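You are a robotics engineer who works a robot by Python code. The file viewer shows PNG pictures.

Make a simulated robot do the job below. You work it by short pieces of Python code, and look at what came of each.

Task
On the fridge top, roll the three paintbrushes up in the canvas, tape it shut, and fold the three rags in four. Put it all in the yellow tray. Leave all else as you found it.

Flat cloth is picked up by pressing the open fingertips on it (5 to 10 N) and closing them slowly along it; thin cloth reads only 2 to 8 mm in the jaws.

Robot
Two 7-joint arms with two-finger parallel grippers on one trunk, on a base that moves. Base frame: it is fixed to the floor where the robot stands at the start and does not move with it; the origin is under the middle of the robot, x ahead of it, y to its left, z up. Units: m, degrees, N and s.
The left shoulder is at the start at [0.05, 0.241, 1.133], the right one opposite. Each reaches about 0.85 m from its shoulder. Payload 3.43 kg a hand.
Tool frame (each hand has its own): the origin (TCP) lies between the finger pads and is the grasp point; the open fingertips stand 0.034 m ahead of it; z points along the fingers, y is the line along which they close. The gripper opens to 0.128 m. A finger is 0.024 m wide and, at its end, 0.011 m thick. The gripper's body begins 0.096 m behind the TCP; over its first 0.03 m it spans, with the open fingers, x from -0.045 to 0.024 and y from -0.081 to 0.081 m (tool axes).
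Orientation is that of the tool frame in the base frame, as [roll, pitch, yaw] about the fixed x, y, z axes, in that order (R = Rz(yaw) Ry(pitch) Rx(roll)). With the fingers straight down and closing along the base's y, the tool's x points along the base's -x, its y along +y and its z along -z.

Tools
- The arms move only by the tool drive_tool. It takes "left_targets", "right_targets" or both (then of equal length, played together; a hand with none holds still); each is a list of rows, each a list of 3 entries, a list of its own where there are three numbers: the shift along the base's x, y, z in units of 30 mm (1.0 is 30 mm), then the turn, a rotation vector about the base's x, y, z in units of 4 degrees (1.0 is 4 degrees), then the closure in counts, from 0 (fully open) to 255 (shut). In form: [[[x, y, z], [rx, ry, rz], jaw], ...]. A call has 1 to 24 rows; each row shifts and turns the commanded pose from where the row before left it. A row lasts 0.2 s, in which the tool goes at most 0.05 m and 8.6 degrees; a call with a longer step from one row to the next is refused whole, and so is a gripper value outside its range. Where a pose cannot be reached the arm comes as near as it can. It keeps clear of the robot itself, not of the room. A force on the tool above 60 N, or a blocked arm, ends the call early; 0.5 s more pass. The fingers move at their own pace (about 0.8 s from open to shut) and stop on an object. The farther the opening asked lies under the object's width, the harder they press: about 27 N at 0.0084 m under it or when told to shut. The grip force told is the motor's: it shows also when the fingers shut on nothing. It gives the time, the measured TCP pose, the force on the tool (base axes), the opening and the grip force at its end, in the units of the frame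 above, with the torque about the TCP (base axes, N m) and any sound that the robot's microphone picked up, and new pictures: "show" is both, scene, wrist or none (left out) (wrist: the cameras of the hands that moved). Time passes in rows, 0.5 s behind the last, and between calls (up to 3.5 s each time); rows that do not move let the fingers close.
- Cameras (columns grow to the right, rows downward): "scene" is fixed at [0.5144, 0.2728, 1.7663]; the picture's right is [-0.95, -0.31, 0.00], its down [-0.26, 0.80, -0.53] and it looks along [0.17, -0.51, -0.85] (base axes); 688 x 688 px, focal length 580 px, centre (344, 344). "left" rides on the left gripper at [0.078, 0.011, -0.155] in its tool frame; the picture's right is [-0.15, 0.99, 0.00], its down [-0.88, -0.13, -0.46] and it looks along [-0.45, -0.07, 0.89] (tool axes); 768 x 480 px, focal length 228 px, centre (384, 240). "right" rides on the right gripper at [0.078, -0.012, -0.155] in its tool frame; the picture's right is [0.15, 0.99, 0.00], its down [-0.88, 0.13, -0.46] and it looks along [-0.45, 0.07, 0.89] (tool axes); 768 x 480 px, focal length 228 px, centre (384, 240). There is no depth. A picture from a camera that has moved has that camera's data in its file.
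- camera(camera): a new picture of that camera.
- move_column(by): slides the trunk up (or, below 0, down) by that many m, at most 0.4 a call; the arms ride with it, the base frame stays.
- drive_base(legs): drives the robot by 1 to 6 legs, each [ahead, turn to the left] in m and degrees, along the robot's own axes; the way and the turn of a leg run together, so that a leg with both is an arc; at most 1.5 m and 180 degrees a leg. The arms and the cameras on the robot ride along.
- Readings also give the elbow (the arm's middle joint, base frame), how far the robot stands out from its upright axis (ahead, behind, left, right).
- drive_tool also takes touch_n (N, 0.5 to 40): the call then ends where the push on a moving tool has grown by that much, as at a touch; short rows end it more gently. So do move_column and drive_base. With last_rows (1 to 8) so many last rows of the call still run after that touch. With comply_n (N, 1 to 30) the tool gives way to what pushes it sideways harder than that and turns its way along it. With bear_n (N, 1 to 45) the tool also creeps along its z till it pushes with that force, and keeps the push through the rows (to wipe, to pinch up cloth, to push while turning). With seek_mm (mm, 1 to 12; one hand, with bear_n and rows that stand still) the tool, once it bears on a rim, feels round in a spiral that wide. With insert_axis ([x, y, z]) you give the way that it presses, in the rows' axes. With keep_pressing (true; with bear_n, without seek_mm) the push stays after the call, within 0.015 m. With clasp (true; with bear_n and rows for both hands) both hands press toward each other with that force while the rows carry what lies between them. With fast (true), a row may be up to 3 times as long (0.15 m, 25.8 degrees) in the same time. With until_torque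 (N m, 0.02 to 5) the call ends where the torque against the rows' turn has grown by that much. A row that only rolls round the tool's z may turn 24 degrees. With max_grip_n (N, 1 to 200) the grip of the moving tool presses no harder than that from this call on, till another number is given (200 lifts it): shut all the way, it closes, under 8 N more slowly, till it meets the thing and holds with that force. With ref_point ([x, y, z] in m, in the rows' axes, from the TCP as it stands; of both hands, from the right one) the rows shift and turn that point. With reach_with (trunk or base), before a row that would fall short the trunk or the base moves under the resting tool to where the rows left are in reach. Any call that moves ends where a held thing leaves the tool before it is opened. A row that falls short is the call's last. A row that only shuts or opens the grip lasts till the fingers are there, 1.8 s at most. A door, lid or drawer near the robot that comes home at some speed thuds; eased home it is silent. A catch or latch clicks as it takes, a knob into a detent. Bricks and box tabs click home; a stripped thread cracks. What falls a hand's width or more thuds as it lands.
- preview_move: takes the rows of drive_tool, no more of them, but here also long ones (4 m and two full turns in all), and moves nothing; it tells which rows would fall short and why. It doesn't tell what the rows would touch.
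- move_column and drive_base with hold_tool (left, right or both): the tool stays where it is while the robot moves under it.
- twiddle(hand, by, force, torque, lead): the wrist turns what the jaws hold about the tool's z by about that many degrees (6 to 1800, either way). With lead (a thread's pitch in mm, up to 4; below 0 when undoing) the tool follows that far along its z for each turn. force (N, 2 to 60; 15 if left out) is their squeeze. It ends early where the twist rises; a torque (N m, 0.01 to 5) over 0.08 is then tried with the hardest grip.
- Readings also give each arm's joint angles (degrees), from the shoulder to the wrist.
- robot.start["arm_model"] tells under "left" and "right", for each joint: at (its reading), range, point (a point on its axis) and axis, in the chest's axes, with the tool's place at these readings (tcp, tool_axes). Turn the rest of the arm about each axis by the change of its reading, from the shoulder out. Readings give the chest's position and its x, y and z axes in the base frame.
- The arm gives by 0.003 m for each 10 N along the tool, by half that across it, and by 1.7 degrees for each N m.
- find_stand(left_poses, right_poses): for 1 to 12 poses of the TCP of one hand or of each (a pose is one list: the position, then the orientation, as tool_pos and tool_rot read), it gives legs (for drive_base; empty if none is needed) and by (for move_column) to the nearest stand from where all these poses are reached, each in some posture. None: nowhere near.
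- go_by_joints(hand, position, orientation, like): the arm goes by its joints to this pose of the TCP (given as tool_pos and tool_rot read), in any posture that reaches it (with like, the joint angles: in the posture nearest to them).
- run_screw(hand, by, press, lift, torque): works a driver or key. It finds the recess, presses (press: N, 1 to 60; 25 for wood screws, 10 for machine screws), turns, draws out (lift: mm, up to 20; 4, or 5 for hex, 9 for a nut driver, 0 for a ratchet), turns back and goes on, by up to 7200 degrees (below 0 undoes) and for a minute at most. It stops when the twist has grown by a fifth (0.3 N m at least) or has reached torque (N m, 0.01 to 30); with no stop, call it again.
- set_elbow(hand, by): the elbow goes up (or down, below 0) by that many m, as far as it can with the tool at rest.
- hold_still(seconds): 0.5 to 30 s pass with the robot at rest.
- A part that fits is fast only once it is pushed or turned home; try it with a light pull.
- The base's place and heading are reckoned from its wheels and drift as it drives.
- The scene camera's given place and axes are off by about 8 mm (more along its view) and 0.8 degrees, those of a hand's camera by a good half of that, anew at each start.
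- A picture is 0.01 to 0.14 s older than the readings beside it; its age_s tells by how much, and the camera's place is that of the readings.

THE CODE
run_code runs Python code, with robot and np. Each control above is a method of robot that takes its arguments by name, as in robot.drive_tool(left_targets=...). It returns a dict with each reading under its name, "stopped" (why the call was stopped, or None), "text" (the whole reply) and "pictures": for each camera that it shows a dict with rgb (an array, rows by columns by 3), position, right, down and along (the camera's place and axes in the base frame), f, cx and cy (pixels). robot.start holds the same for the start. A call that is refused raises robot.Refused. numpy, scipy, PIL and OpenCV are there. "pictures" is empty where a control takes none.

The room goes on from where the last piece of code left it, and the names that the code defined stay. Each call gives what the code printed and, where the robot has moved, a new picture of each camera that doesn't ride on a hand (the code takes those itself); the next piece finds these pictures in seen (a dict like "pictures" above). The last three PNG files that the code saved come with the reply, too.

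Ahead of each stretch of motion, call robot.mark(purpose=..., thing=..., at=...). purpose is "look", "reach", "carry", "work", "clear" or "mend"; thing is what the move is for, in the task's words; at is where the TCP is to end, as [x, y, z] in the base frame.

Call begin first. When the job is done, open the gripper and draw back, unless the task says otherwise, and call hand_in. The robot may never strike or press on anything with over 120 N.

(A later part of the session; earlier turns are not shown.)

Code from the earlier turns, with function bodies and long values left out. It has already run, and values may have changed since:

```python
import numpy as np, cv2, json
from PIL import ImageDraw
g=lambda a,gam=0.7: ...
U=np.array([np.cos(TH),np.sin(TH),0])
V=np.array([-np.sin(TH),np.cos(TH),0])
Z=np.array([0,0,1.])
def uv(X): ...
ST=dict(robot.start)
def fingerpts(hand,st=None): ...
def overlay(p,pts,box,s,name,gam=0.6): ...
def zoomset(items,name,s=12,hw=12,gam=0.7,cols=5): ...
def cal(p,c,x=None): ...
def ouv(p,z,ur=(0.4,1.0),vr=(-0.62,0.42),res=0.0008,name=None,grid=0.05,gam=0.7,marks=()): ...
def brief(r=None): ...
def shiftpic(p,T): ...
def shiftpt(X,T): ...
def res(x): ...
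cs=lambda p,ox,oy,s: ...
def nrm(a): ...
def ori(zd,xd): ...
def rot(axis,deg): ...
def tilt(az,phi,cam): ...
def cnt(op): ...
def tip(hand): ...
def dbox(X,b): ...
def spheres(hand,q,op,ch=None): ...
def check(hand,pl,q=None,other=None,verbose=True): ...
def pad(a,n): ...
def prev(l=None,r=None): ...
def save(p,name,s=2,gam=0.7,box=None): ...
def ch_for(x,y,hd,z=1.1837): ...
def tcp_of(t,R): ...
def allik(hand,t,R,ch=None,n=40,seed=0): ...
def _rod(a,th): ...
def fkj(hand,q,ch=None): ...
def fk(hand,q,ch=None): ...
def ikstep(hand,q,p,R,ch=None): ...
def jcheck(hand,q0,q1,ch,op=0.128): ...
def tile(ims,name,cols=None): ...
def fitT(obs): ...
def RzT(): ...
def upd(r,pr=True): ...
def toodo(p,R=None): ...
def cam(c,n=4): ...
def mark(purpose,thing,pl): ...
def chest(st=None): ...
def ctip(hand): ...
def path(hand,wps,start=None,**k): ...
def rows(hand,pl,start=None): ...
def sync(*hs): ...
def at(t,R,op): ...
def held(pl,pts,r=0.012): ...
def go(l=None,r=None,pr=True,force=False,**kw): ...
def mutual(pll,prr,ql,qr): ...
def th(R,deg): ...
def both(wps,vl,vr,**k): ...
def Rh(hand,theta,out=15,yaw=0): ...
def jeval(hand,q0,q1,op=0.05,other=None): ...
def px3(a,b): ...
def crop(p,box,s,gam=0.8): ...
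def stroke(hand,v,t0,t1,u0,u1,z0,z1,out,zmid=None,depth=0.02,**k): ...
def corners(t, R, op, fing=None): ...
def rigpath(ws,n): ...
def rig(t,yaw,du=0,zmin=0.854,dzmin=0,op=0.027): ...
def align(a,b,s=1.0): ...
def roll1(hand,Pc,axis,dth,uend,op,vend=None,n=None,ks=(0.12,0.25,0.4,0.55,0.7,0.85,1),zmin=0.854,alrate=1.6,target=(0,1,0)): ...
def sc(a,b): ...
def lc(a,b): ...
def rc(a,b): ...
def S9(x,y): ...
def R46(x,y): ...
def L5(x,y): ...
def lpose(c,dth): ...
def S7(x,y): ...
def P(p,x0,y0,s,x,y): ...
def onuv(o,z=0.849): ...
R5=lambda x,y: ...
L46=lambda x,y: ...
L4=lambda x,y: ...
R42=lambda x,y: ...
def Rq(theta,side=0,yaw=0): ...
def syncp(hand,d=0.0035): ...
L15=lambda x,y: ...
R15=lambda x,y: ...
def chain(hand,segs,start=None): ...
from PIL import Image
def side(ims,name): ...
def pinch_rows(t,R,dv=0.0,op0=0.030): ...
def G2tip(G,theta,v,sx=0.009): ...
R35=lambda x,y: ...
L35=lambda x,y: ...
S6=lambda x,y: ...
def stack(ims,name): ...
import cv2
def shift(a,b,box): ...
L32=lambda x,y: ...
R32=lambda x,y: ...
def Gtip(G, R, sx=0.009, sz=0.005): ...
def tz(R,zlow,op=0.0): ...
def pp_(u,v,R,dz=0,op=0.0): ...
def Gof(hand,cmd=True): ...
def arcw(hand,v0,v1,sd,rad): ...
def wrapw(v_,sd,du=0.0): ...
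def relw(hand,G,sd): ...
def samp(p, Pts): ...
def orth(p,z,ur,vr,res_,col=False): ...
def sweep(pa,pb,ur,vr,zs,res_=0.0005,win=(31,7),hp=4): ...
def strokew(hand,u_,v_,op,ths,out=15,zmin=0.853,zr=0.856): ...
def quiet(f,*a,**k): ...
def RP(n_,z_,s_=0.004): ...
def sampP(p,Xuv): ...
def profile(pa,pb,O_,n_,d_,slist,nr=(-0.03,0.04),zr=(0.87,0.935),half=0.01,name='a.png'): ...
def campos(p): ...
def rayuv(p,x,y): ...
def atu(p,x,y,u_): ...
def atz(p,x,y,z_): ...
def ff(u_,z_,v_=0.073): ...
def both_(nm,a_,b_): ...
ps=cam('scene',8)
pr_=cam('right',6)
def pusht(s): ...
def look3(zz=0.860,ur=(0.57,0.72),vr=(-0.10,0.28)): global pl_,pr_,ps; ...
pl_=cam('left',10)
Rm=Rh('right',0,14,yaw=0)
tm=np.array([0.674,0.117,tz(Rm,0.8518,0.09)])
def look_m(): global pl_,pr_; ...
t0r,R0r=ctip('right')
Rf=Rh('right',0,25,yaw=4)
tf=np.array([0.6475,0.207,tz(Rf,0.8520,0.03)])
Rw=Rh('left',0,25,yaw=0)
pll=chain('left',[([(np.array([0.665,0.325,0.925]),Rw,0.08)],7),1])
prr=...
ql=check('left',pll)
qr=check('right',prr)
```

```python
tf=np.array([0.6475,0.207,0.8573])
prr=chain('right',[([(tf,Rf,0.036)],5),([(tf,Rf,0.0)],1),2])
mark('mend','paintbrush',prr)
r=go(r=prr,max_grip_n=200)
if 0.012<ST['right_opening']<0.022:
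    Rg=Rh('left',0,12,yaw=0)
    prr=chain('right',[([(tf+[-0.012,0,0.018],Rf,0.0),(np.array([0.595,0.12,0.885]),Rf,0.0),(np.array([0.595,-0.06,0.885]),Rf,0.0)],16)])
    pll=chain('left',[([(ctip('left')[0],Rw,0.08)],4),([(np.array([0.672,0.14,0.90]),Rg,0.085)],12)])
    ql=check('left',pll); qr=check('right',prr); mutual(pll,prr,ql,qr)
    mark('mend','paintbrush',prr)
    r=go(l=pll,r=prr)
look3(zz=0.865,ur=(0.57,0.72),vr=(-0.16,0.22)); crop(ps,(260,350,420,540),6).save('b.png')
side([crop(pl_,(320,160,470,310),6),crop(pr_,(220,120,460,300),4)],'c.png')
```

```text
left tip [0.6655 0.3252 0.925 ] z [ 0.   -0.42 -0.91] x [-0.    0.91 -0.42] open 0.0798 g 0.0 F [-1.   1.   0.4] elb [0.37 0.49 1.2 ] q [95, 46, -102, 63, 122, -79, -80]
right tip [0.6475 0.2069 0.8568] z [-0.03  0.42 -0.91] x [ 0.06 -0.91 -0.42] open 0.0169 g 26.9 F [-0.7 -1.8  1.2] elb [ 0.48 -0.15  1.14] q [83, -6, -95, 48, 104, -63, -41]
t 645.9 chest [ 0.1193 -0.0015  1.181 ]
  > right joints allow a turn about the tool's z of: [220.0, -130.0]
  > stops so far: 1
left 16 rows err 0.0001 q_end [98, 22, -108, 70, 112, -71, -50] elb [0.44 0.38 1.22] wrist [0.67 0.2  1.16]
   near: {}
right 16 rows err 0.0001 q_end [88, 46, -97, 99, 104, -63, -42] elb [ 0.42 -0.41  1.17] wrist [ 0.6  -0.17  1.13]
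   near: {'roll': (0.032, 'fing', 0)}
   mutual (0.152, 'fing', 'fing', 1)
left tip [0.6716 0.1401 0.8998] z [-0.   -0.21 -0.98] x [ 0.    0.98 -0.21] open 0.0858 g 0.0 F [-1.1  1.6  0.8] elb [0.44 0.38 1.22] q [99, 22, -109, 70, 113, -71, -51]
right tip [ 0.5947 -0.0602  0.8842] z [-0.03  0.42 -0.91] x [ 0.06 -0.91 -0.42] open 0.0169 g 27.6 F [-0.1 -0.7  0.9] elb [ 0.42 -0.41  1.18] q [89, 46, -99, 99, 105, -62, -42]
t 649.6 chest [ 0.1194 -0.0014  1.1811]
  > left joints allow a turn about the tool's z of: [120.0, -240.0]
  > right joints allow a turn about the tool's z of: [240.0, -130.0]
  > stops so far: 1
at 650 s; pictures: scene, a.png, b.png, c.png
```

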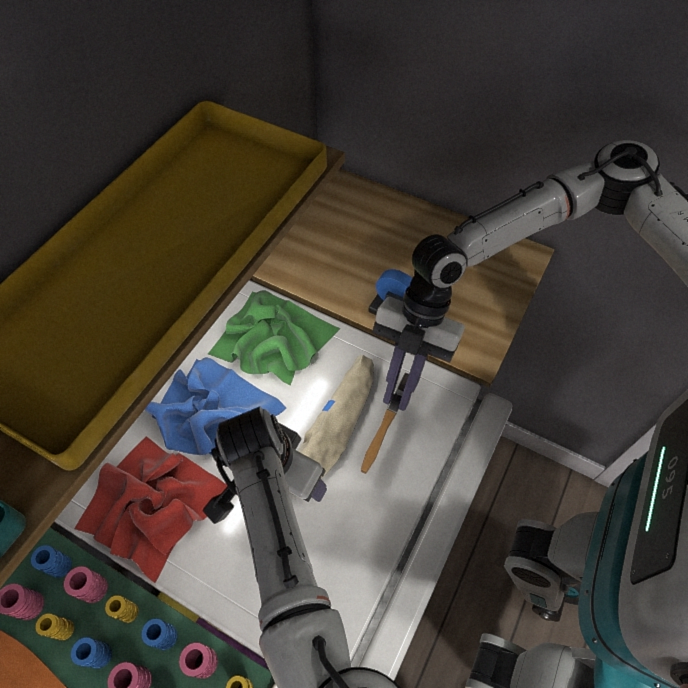

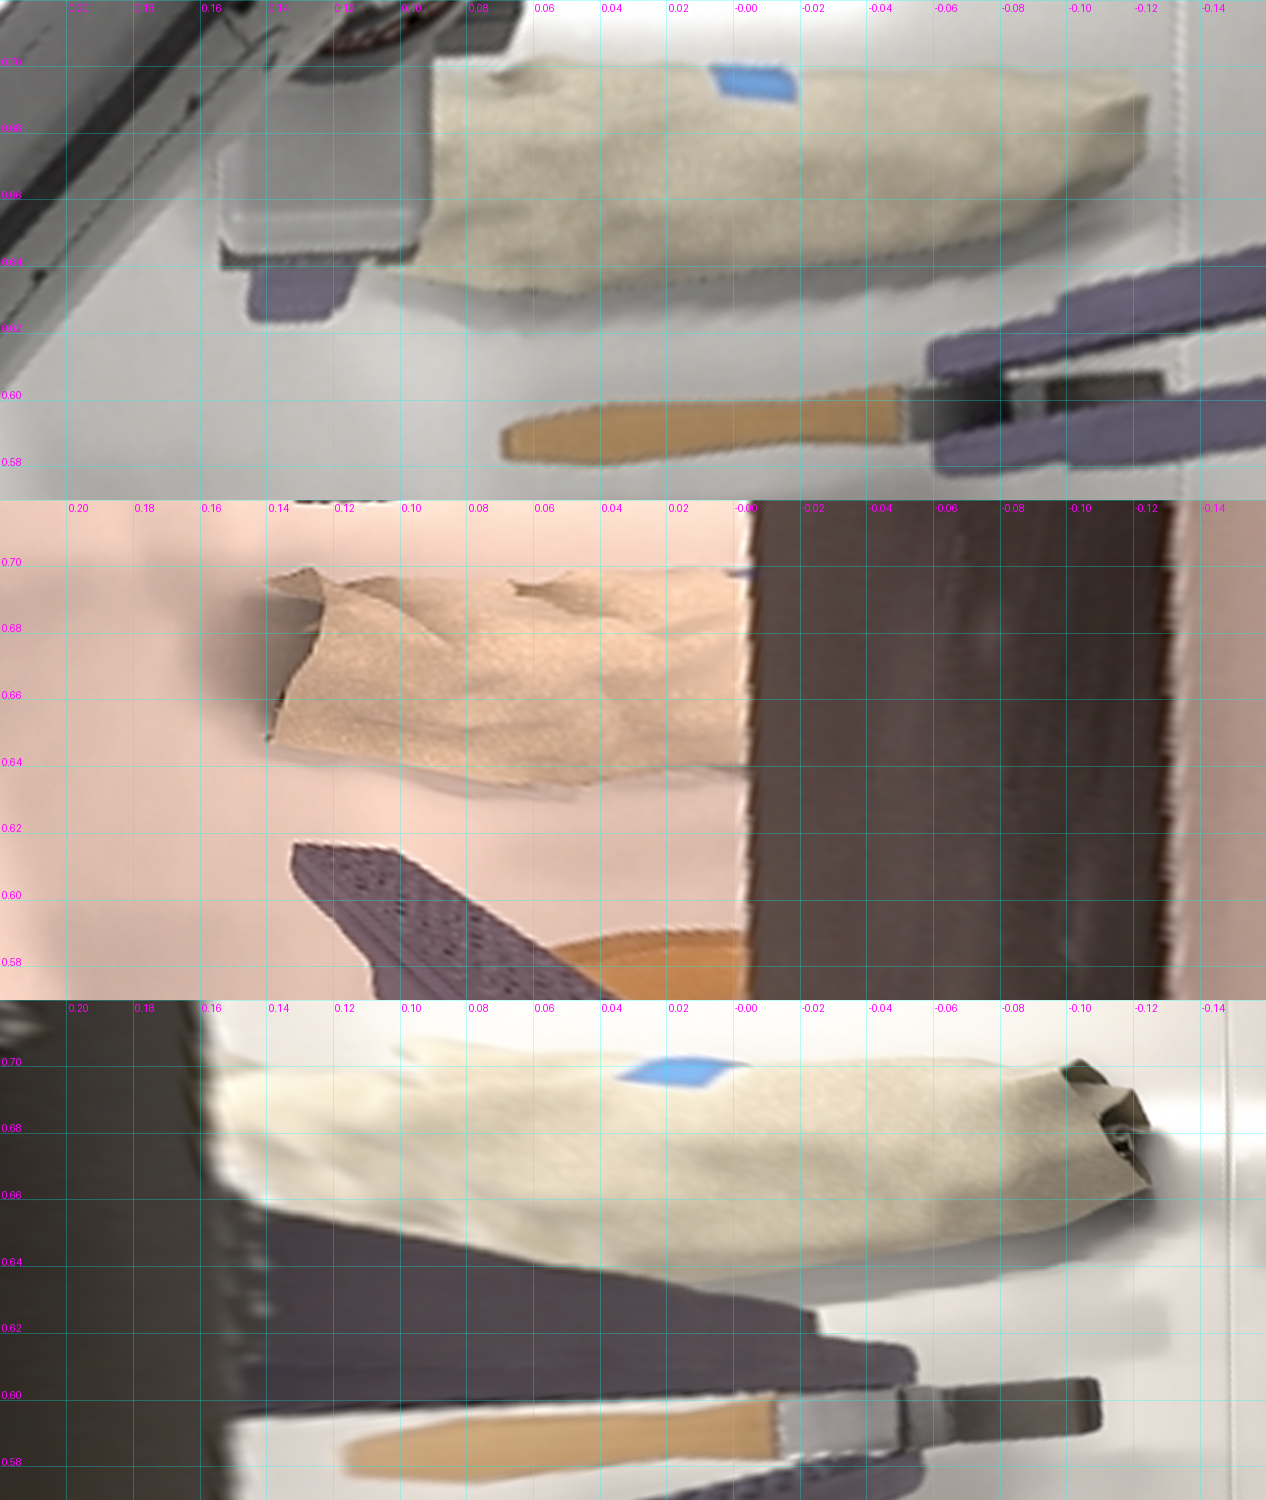

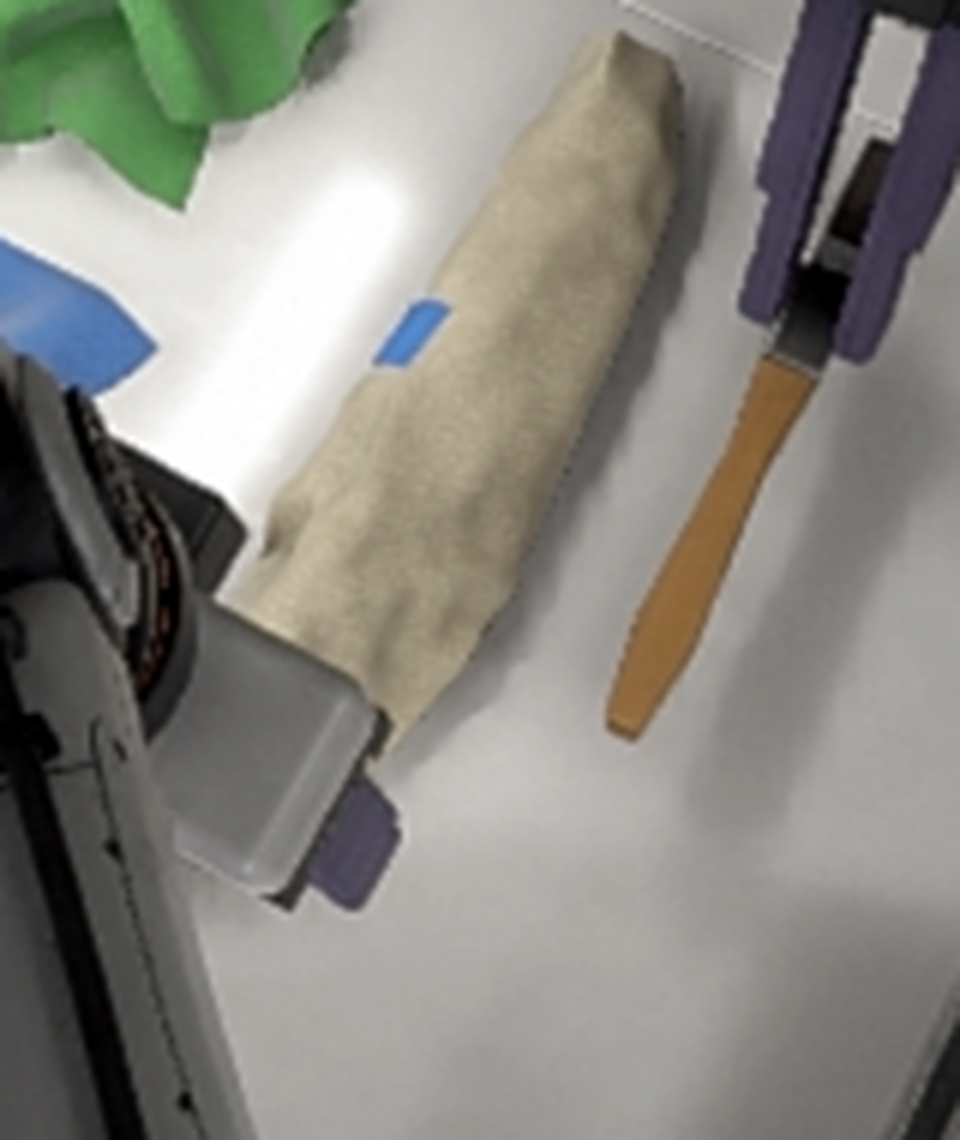

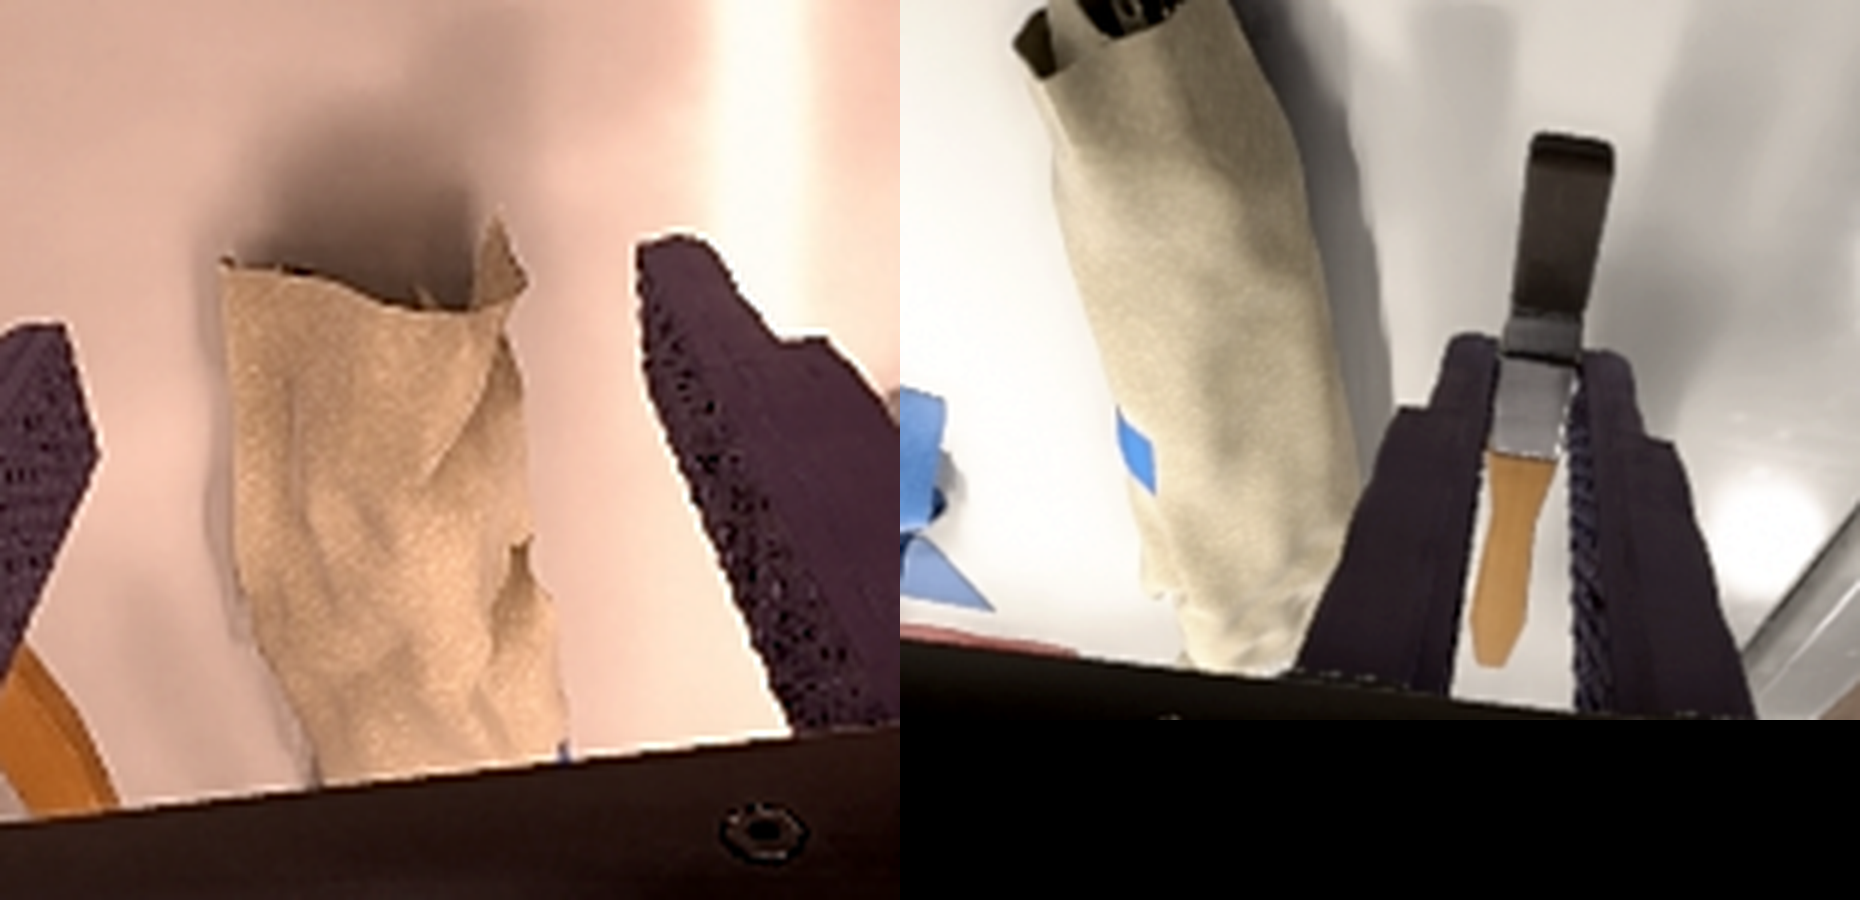

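```python
pr_=cam('right',16); pr_m0=pr_
crop(pr_,(225,70,325,170),11,gam=0.45).save('a.png')
print(campos(pr_))
```

```text
[ 0.61290165 -0.2060435   1.02376997]
at 650 s; pictures: a.png
```

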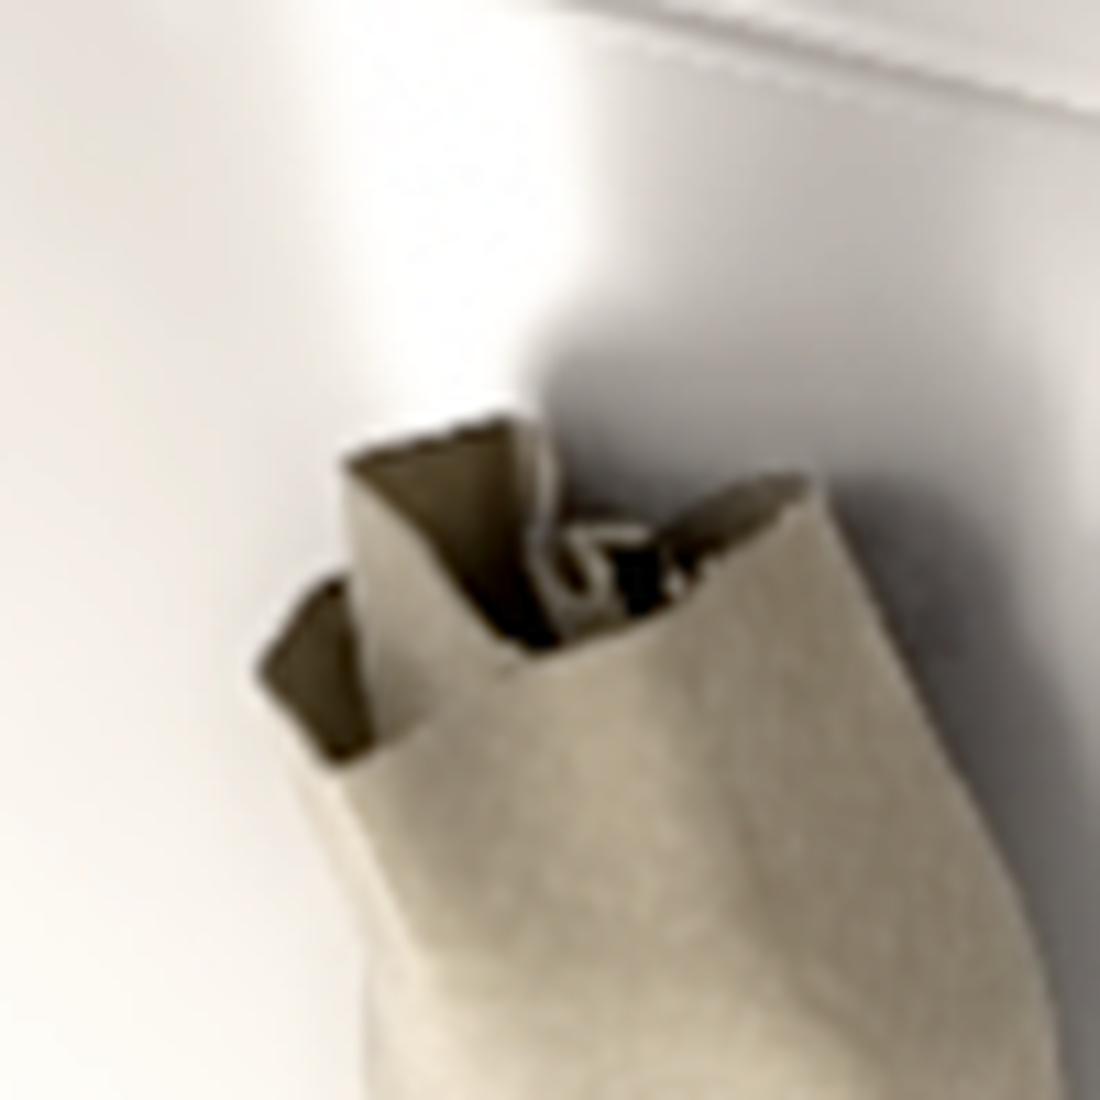

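```python
Rg=Rh('left',0,8,yaw=0)
tg=np.array([0.672,0.133,tz(Rg,0.8525,0.08)])
pll=chain('left',[([(tg+[0,0.002,0.012],Rg,0.080),(tg,Rg,0.078)],6),([(tg+[0,0,0.0003],Rg,0.0)],4),2])
mark('mend','canvas roll',pll)
r=go(l=pll,max_grip_n=9)
print(ST['left_opening'])
if ST['left_opening']<0.009:
    pll=chain('left',[([(tg+[0,0.01,0.002],Rg,0.0),(tg+[0.001,0.09,0.002],Rg,0.0)],9),1])
    mark('mend','canvas roll',pll)
    r=go(l=pll)
pr_=cam('right',12); pr_m1=pr_; ps=cam('scene',4)
save(pr_,'c.png',2); crop(pr_,(240,140,360,260),9,gam=0.45).save('a.png')
```

```text
left tip [0.6724 0.1327 0.8547] z [-0.   -0.14 -0.99] x [ 0.    0.99 -0.14] open 0.0032 g 8.6 F [-1.8  0.2  2.5] elb [0.45 0.35 1.2 ] q [96, 17, -112, 67, 110, -68, -49]
right tip [ 0.5947 -0.0603  0.8844] z [-0.03  0.42 -0.91] x [ 0.06 -0.91 -0.42] open 0.0169 g 27.4 F [-0.2 -0.7  0.8] elb [ 0.42 -0.41  1.18] q [90, 46, -99, 99, 105, -62, -42]
t 656.9 chest [ 0.1193 -0.0015  1.1811]
  > left joints allow a turn about the tool's z of: [120.0, -230.0]
  > stops so far: 1
0.0032
left tip [0.6731 0.2232 0.856 ] z [-0.   -0.14 -0.99] x [ 0.    0.99 -0.14] open 0.0032 g 8.7 F [-1.2 -0.9 -0.1] elb [0.43 0.41 1.2 ] q [96, 28, -113, 70, 110, -69, -58]
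right tip [ 0.5948 -0.0604  0.8844] z [-0.03  0.42 -0.91] x [ 0.06 -0.91 -0.42] open 0.0169 g 27.4 F [0.7 0.1 0.8] elb [ 0.42 -0.41  1.18] q [90, 46, -99, 99, 105, -62, -42]
t 659.1 chest [ 0.1193 -0.0015  1.181 ]
  > left joints allow a turn about the tool's z of: [110.0, -240.0]
  > stops so far: 1
at 659 s; pictures: scene, c.png, a.png
```

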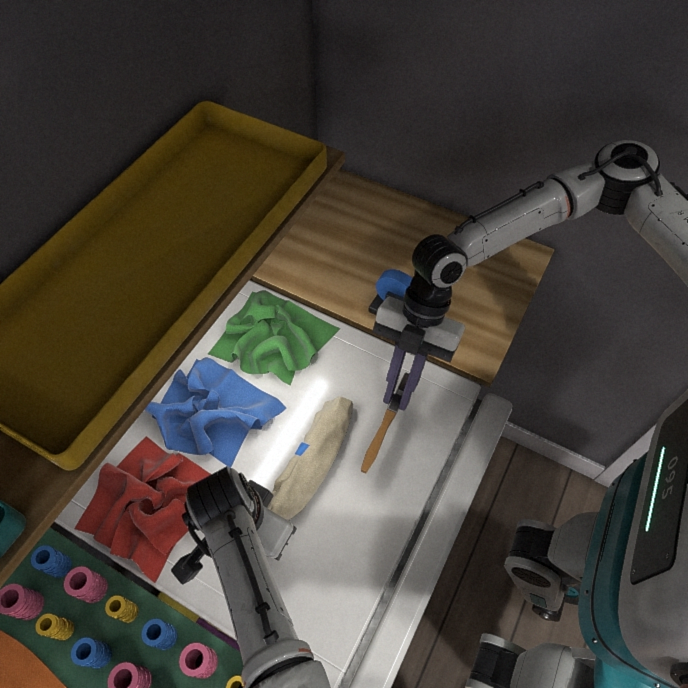

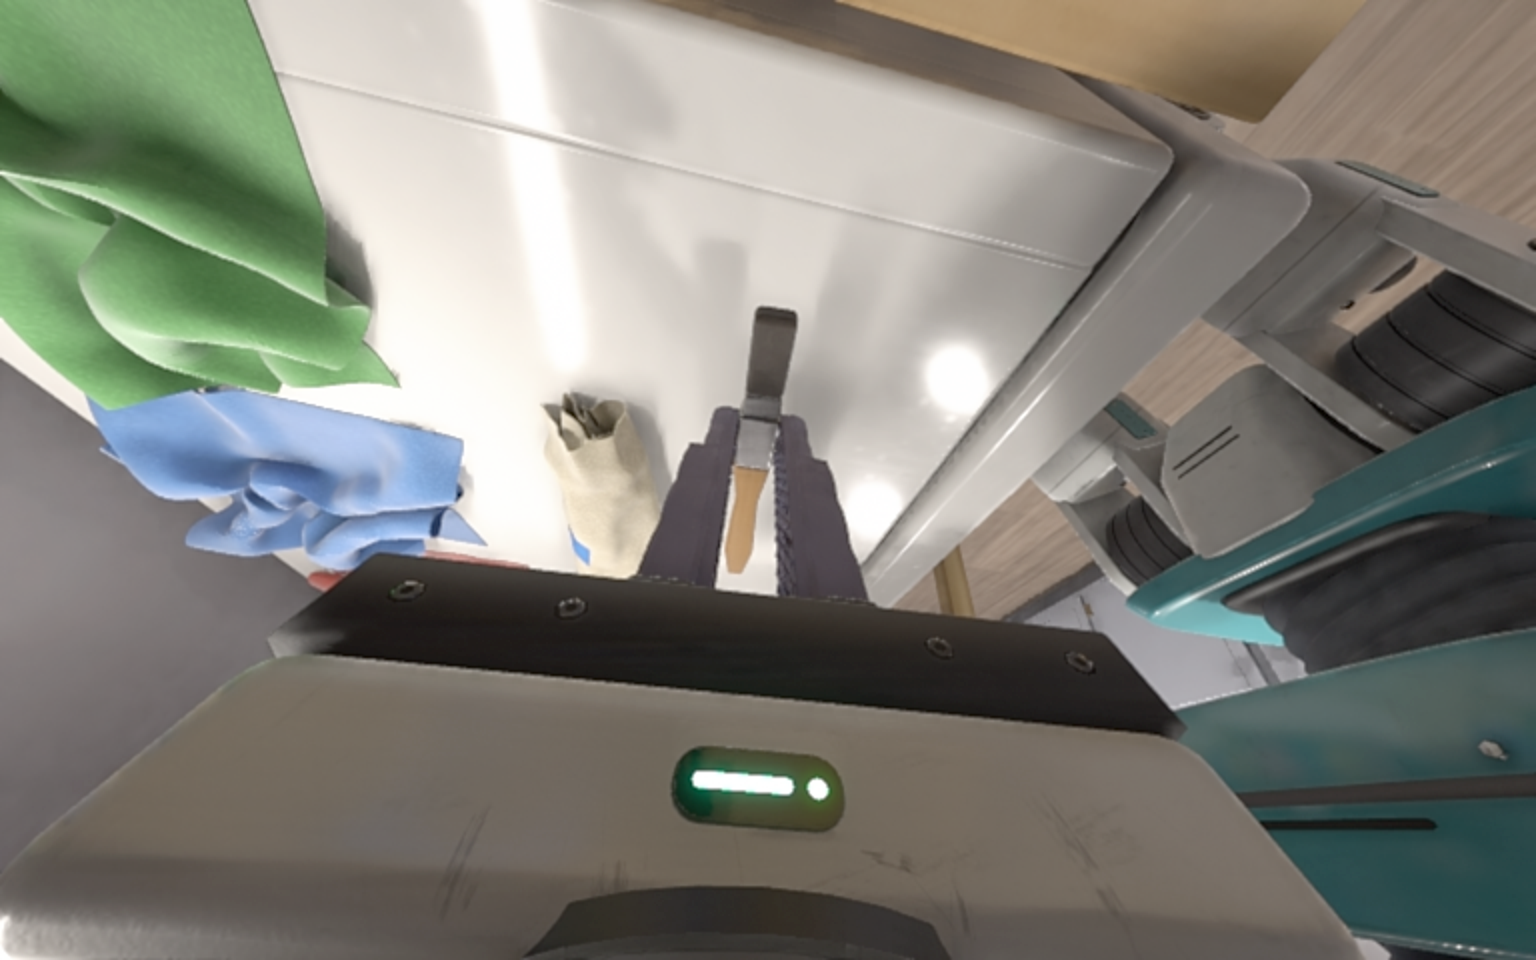

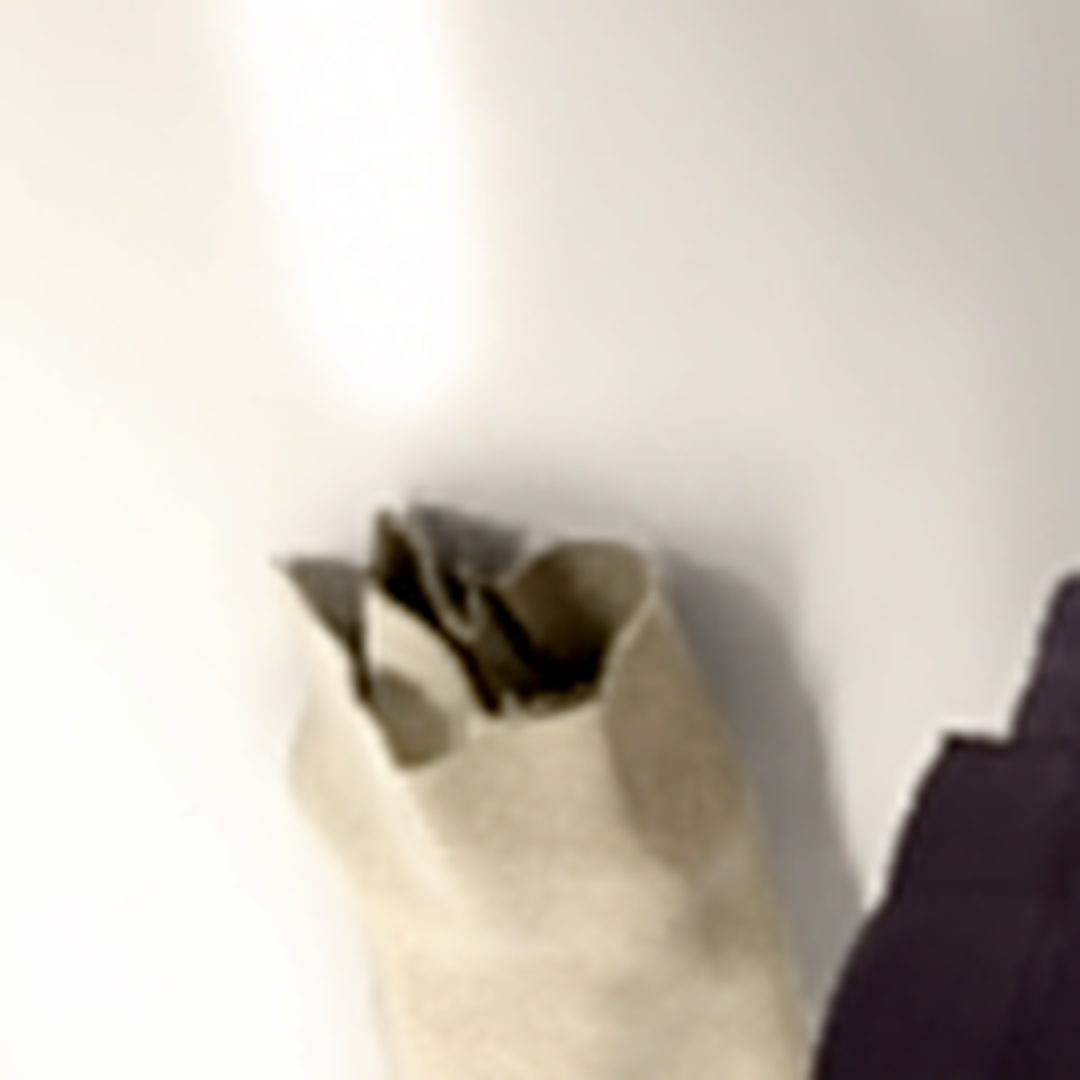

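```python
def front(p,v0,ur=(0.64,0.73),zr=(0.84,0.91),res=0.0001,gam=0.45,name=None,flip=False):
    us=ur[0]+(np.arange(int((ur[1]-ur[0])/res))+.5)*res; zs=zr[1]-(np.arange(int((zr[1]-zr[0])/res))+.5)*res
    B,A=np.meshgrid(zs,us,indexing='ij')
    D=A[...,None]*U+v0*V+B[...,None]*Z-np.array(p['position'])
    a=D@np.array(p['along'])
    x=p['cx']+p['f']*(D@np.array(p['right']))/a; y=p['cy']+p['f']*(D@np.array(p['down']))/a
    img=cv2.remap(g(p['rgb'],gam),(x-0.5).astype(np.float32),(y-0.5).astype(np.float32),cv2.INTER_LANCZOS4).astype(float)
    lo,hi=np.percentile(img,[0.3,99]); img=(np.clip((img-lo)/(hi-lo),0,1)*255).astype(np.uint8)
    im=Image.fromarray(img); d=ImageDraw.Draw(im,'RGBA')
    for uu in np.arange(np.ceil(ur[0]/0.01-1e-6)*0.01,ur[1],0.01):
        c=(uu-ur[0])/res; d.line([(c,0),(c,im.height)],fill=(0,255,255,70)); d.text((c+2,2),f'{uu:.2f}',fill=(255,0,255,255))
    for zz in np.arange(np.ceil(zr[0]/0.01-1e-6)*0.01,zr[1],0.01):
        r_=(zr[1]-zz)/res; d.line([(0,r_),(im.width,r_)],fill=(0,255,255,70)); d.text((2,r_-11),f'{zz:.2f}',fill=(255,0,255,255))
    if name: im.save(name)
    return im
ps=cam('scene',12)
ouv(ps,0.865,ur=(0.63,0.73),vr=(-0.06,0.08),res=0.00015,name='b.png',grid=0.01)
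front(pr_m1,-0.033,name='a.png')
```

```text
at 659 s; pictures: b.png, a.png
```

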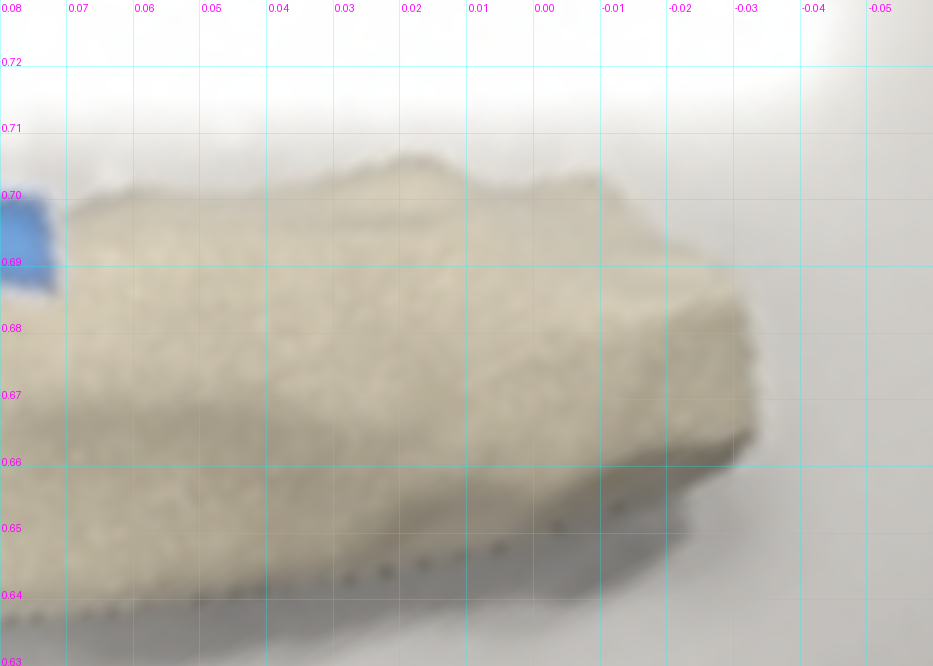

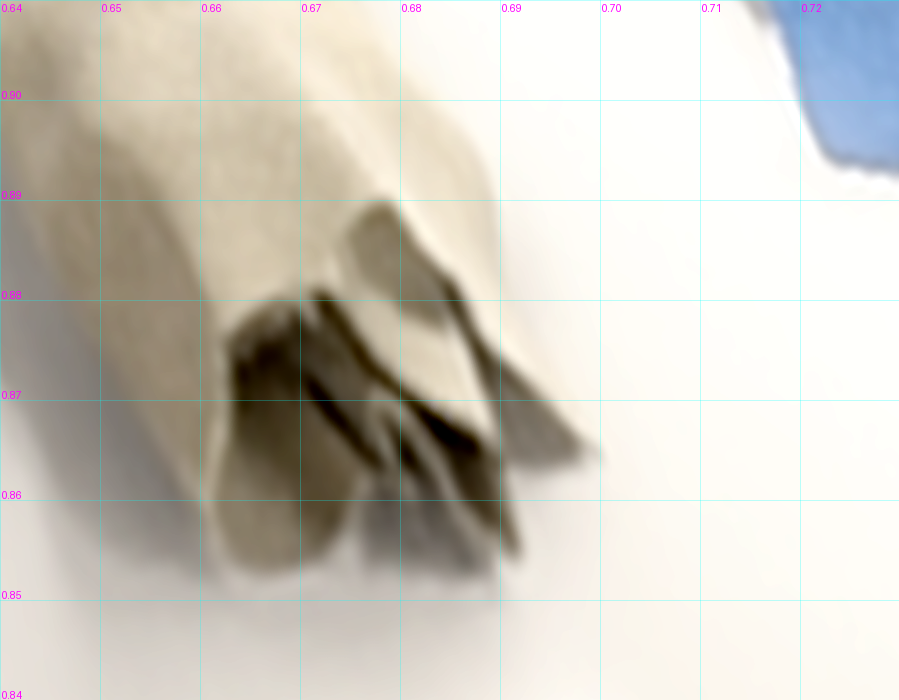

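```python
t0,R0=ctip('left'); Ra=Rh('left',0,8,yaw=0)
t1=t0+[0.001,0.100,0]
pll=chain('left',[([(t1,R0,0.0)],7),([(t1,R0,0.05)],1),1,([(t1+[0,0.004,0.05],R0,0.055),(np.array([0.674,0.20,0.925]),Ra,0.055),(np.array([0.674,0.082,0.908]),Ra,0.055)],14),1])
ql=check('left',pll); prr=[at(*ctip('right'),0.017)]; mutual(pll,prr,ql,check('right',prr,verbose=False))
mark('mend','canvas roll',pll)
r=go(l=pll,max_grip_n=200)
pr_=cam('right',12); pr_m2=pr_; ps=cam('scene',8); pl_=cam('left',8)
side([ouv(pl_,0.875,ur=(0.63,0.73),vr=(0.04,0.16),res=0.00015,grid=0.01),ouv(ps,0.875,ur=(0.63,0.73),vr=(0.04,0.16),res=0.00015,grid=0.01)],'b.png')
front(pr_,0.067,zr=(0.84,0.93),name='a.png'); save(pl_,'c.png',2)
```

```text
left 24 rows err 0.0002 q_end [100, 10, -110, 63, 114, -73, -45] elb [0.46 0.32 1.23] wrist [0.67 0.12 1.18]
   near: {'pegs': (0.039, 'fing', 6), 'rags': (0.041, 'fing', 7), 'roll': (0.033, 'fing', 0)}
   mutual (0.152, 'body', 'body', 22)
left tip [0.6739 0.0819 0.908 ] z [-0.   -0.14 -0.99] x [-0.    0.99 -0.14] open 0.0554 g 0.0 F [0.  1.6 1.5] elb [0.46 0.32 1.23] q [99, 11, -109, 63, 112, -74, -45]
right tip [ 0.5948 -0.0602  0.8844] z [-0.03  0.42 -0.91] x [ 0.06 -0.91 -0.42] open 0.0169 g 26.8 F [ 0.4 -0.4  1.6] elb [ 0.42 -0.41  1.18] q [89, 45, -99, 99, 105, -62, -42]
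t 664.6 chest [ 0.1193 -0.0015  1.1814]
  > left joints allow a turn about the tool's z of: [130.0, -230.0]
  > stops so far: 1
at 665 s; pictures: scene, b.png, a.png, c.png
```

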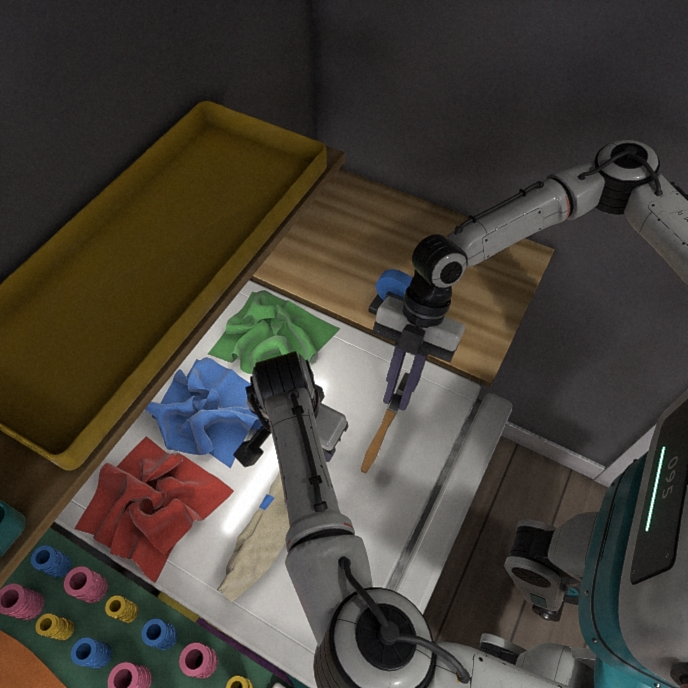

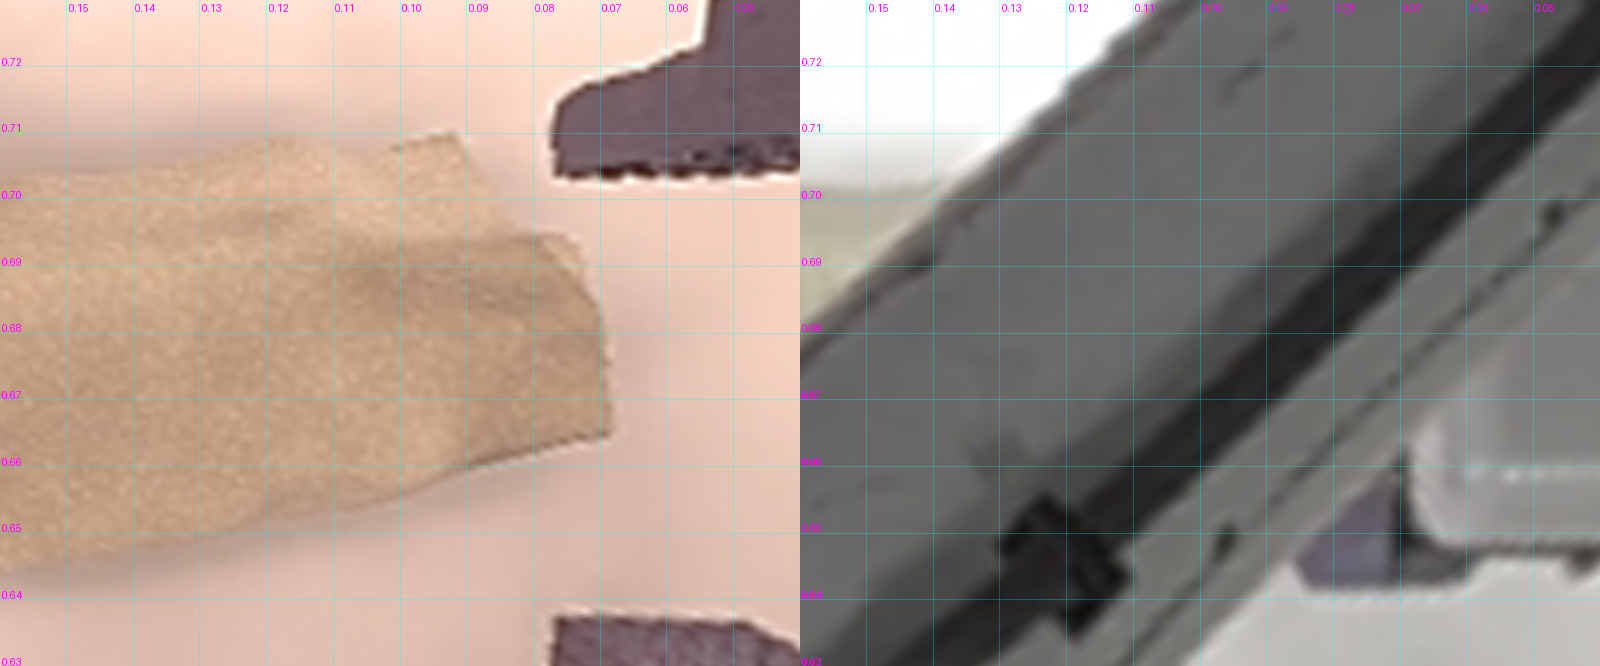

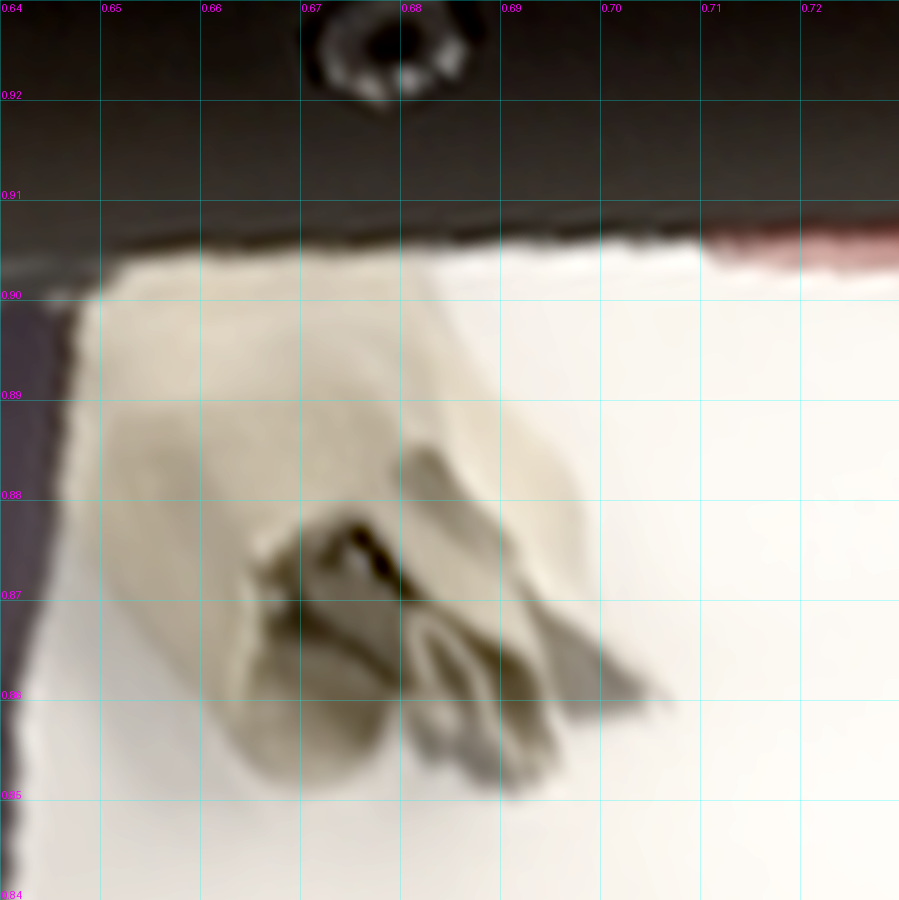

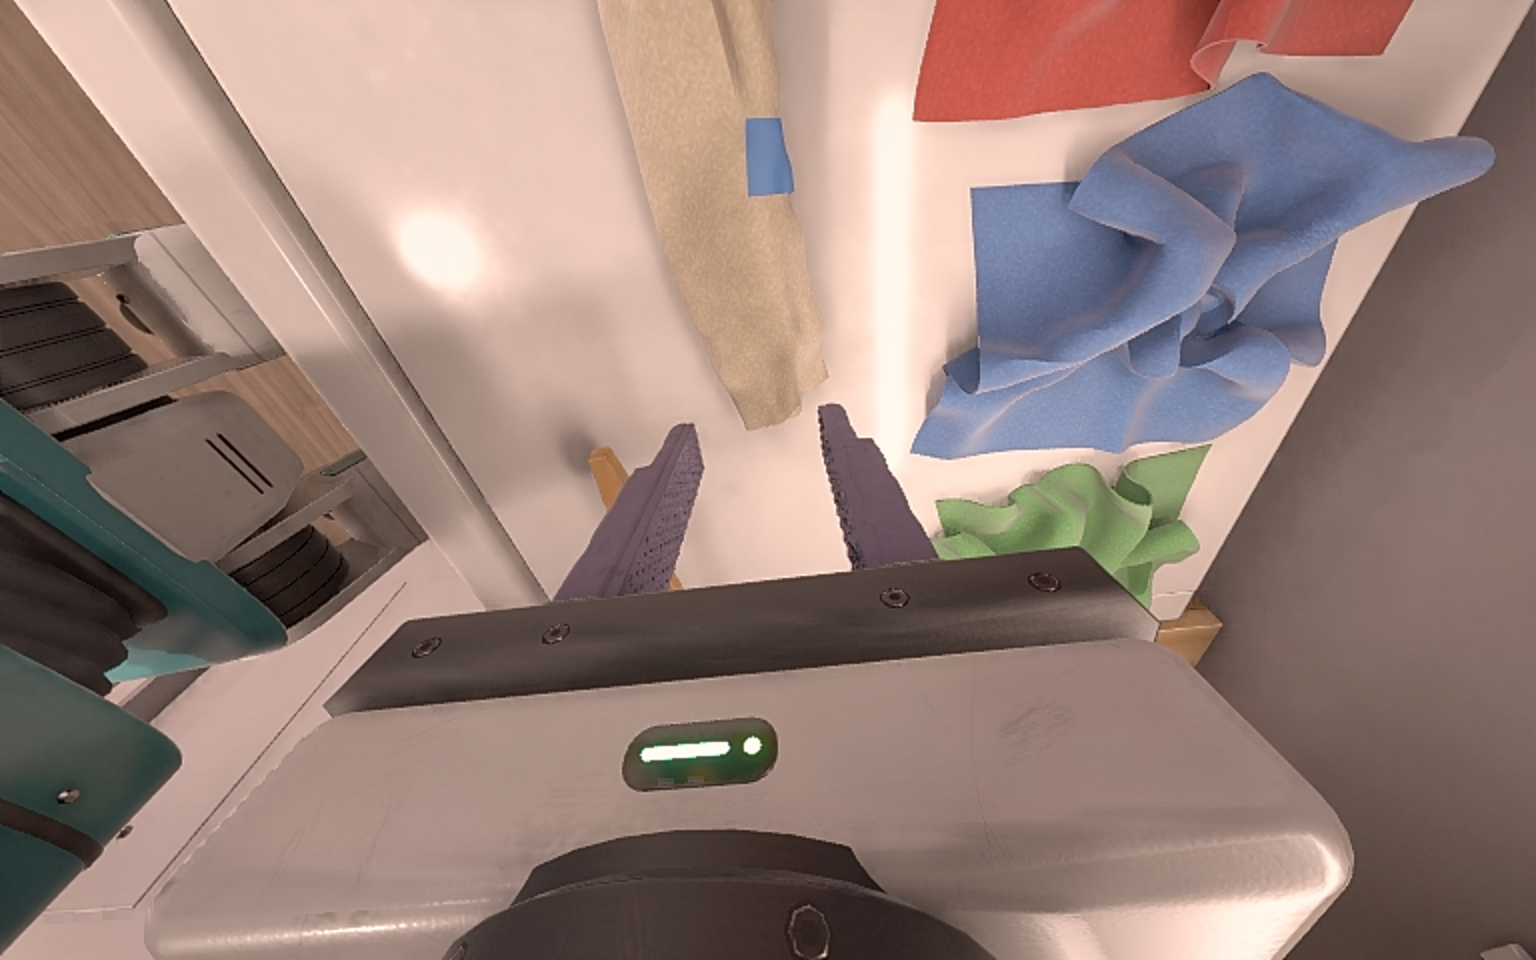

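```python
Ra=Rh('left',0,4,yaw=0)
ta=np.array([0.680,0.076,0.8715])
pll=chain('left',[([(ta,Ra,0.056)],5),([(ta+[-0.004,0,0],Ra,0.0)],4),2])
mark('mend','canvas roll',pll)
r=go(l=pll,max_grip_n=9)
f1=front(cam('right',8),0.067,zr=(0.84,0.92))
t0,R0=ctip('left')
if 0.0004<ST['left_opening']<0.008:
    pll=chain('left',[([(t0+[0,0.002,0.022],R0,0.0)],6),3])
    r=go(l=pll)
pr_=cam('right',12); pl_=cam('left',6); ps=cam('scene',4)
side([f1,front(pr_,0.067,zr=(0.84,0.92))],'a.png'); save(pl_,'c.png',2)
```

```text
left tip [0.6764 0.0764 0.8715] z [-0.   -0.07 -1.  ] x [-0.    1.   -0.07] open 0.0032 g 8.9 F [ 0.2 -0.8  0.1] elb [0.46 0.29 1.21] q [97, 6, -112, 59, 110, -73, -44]
right tip [ 0.5948 -0.0603  0.8844] z [-0.03  0.42 -0.91] x [ 0.06 -0.91 -0.42] open 0.0169 g 26.4 F [ 0.  -0.2  1.7] elb [ 0.42 -0.41  1.18] q [89, 46, -99, 99, 105, -62, -42]
t 670.5 chest [ 0.1193 -0.0015  1.1814]
  > left joints allow a turn about the tool's z of: [130.0, -230.0]
  > stops so far: 1
left tip [0.676  0.0781 0.8929] z [-0.   -0.07 -1.  ] x [-0.    1.   -0.07] open 0.0032 g 8.8 F [-0.7  0.9 -1.2] elb [0.46 0.3  1.22] q [99, 6, -111, 60, 111, -75, -44]
right tip [ 0.5948 -0.0603  0.8844] z [-0.03  0.42 -0.91] x [ 0.06 -0.91 -0.42] open 0.0169 g 26.7 F [ 0.1 -0.2  1.6] elb [ 0.42 -0.41  1.18] q [89, 46, -99, 99, 105, -62, -42]
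t 672.4 chest [ 0.1193 -0.0015  1.1814]
  > left joints allow a turn about the tool's z of: [130.0, -230.0]
  > stops so far: 1
at 672 s; pictures: scene, a.png, c.png
```

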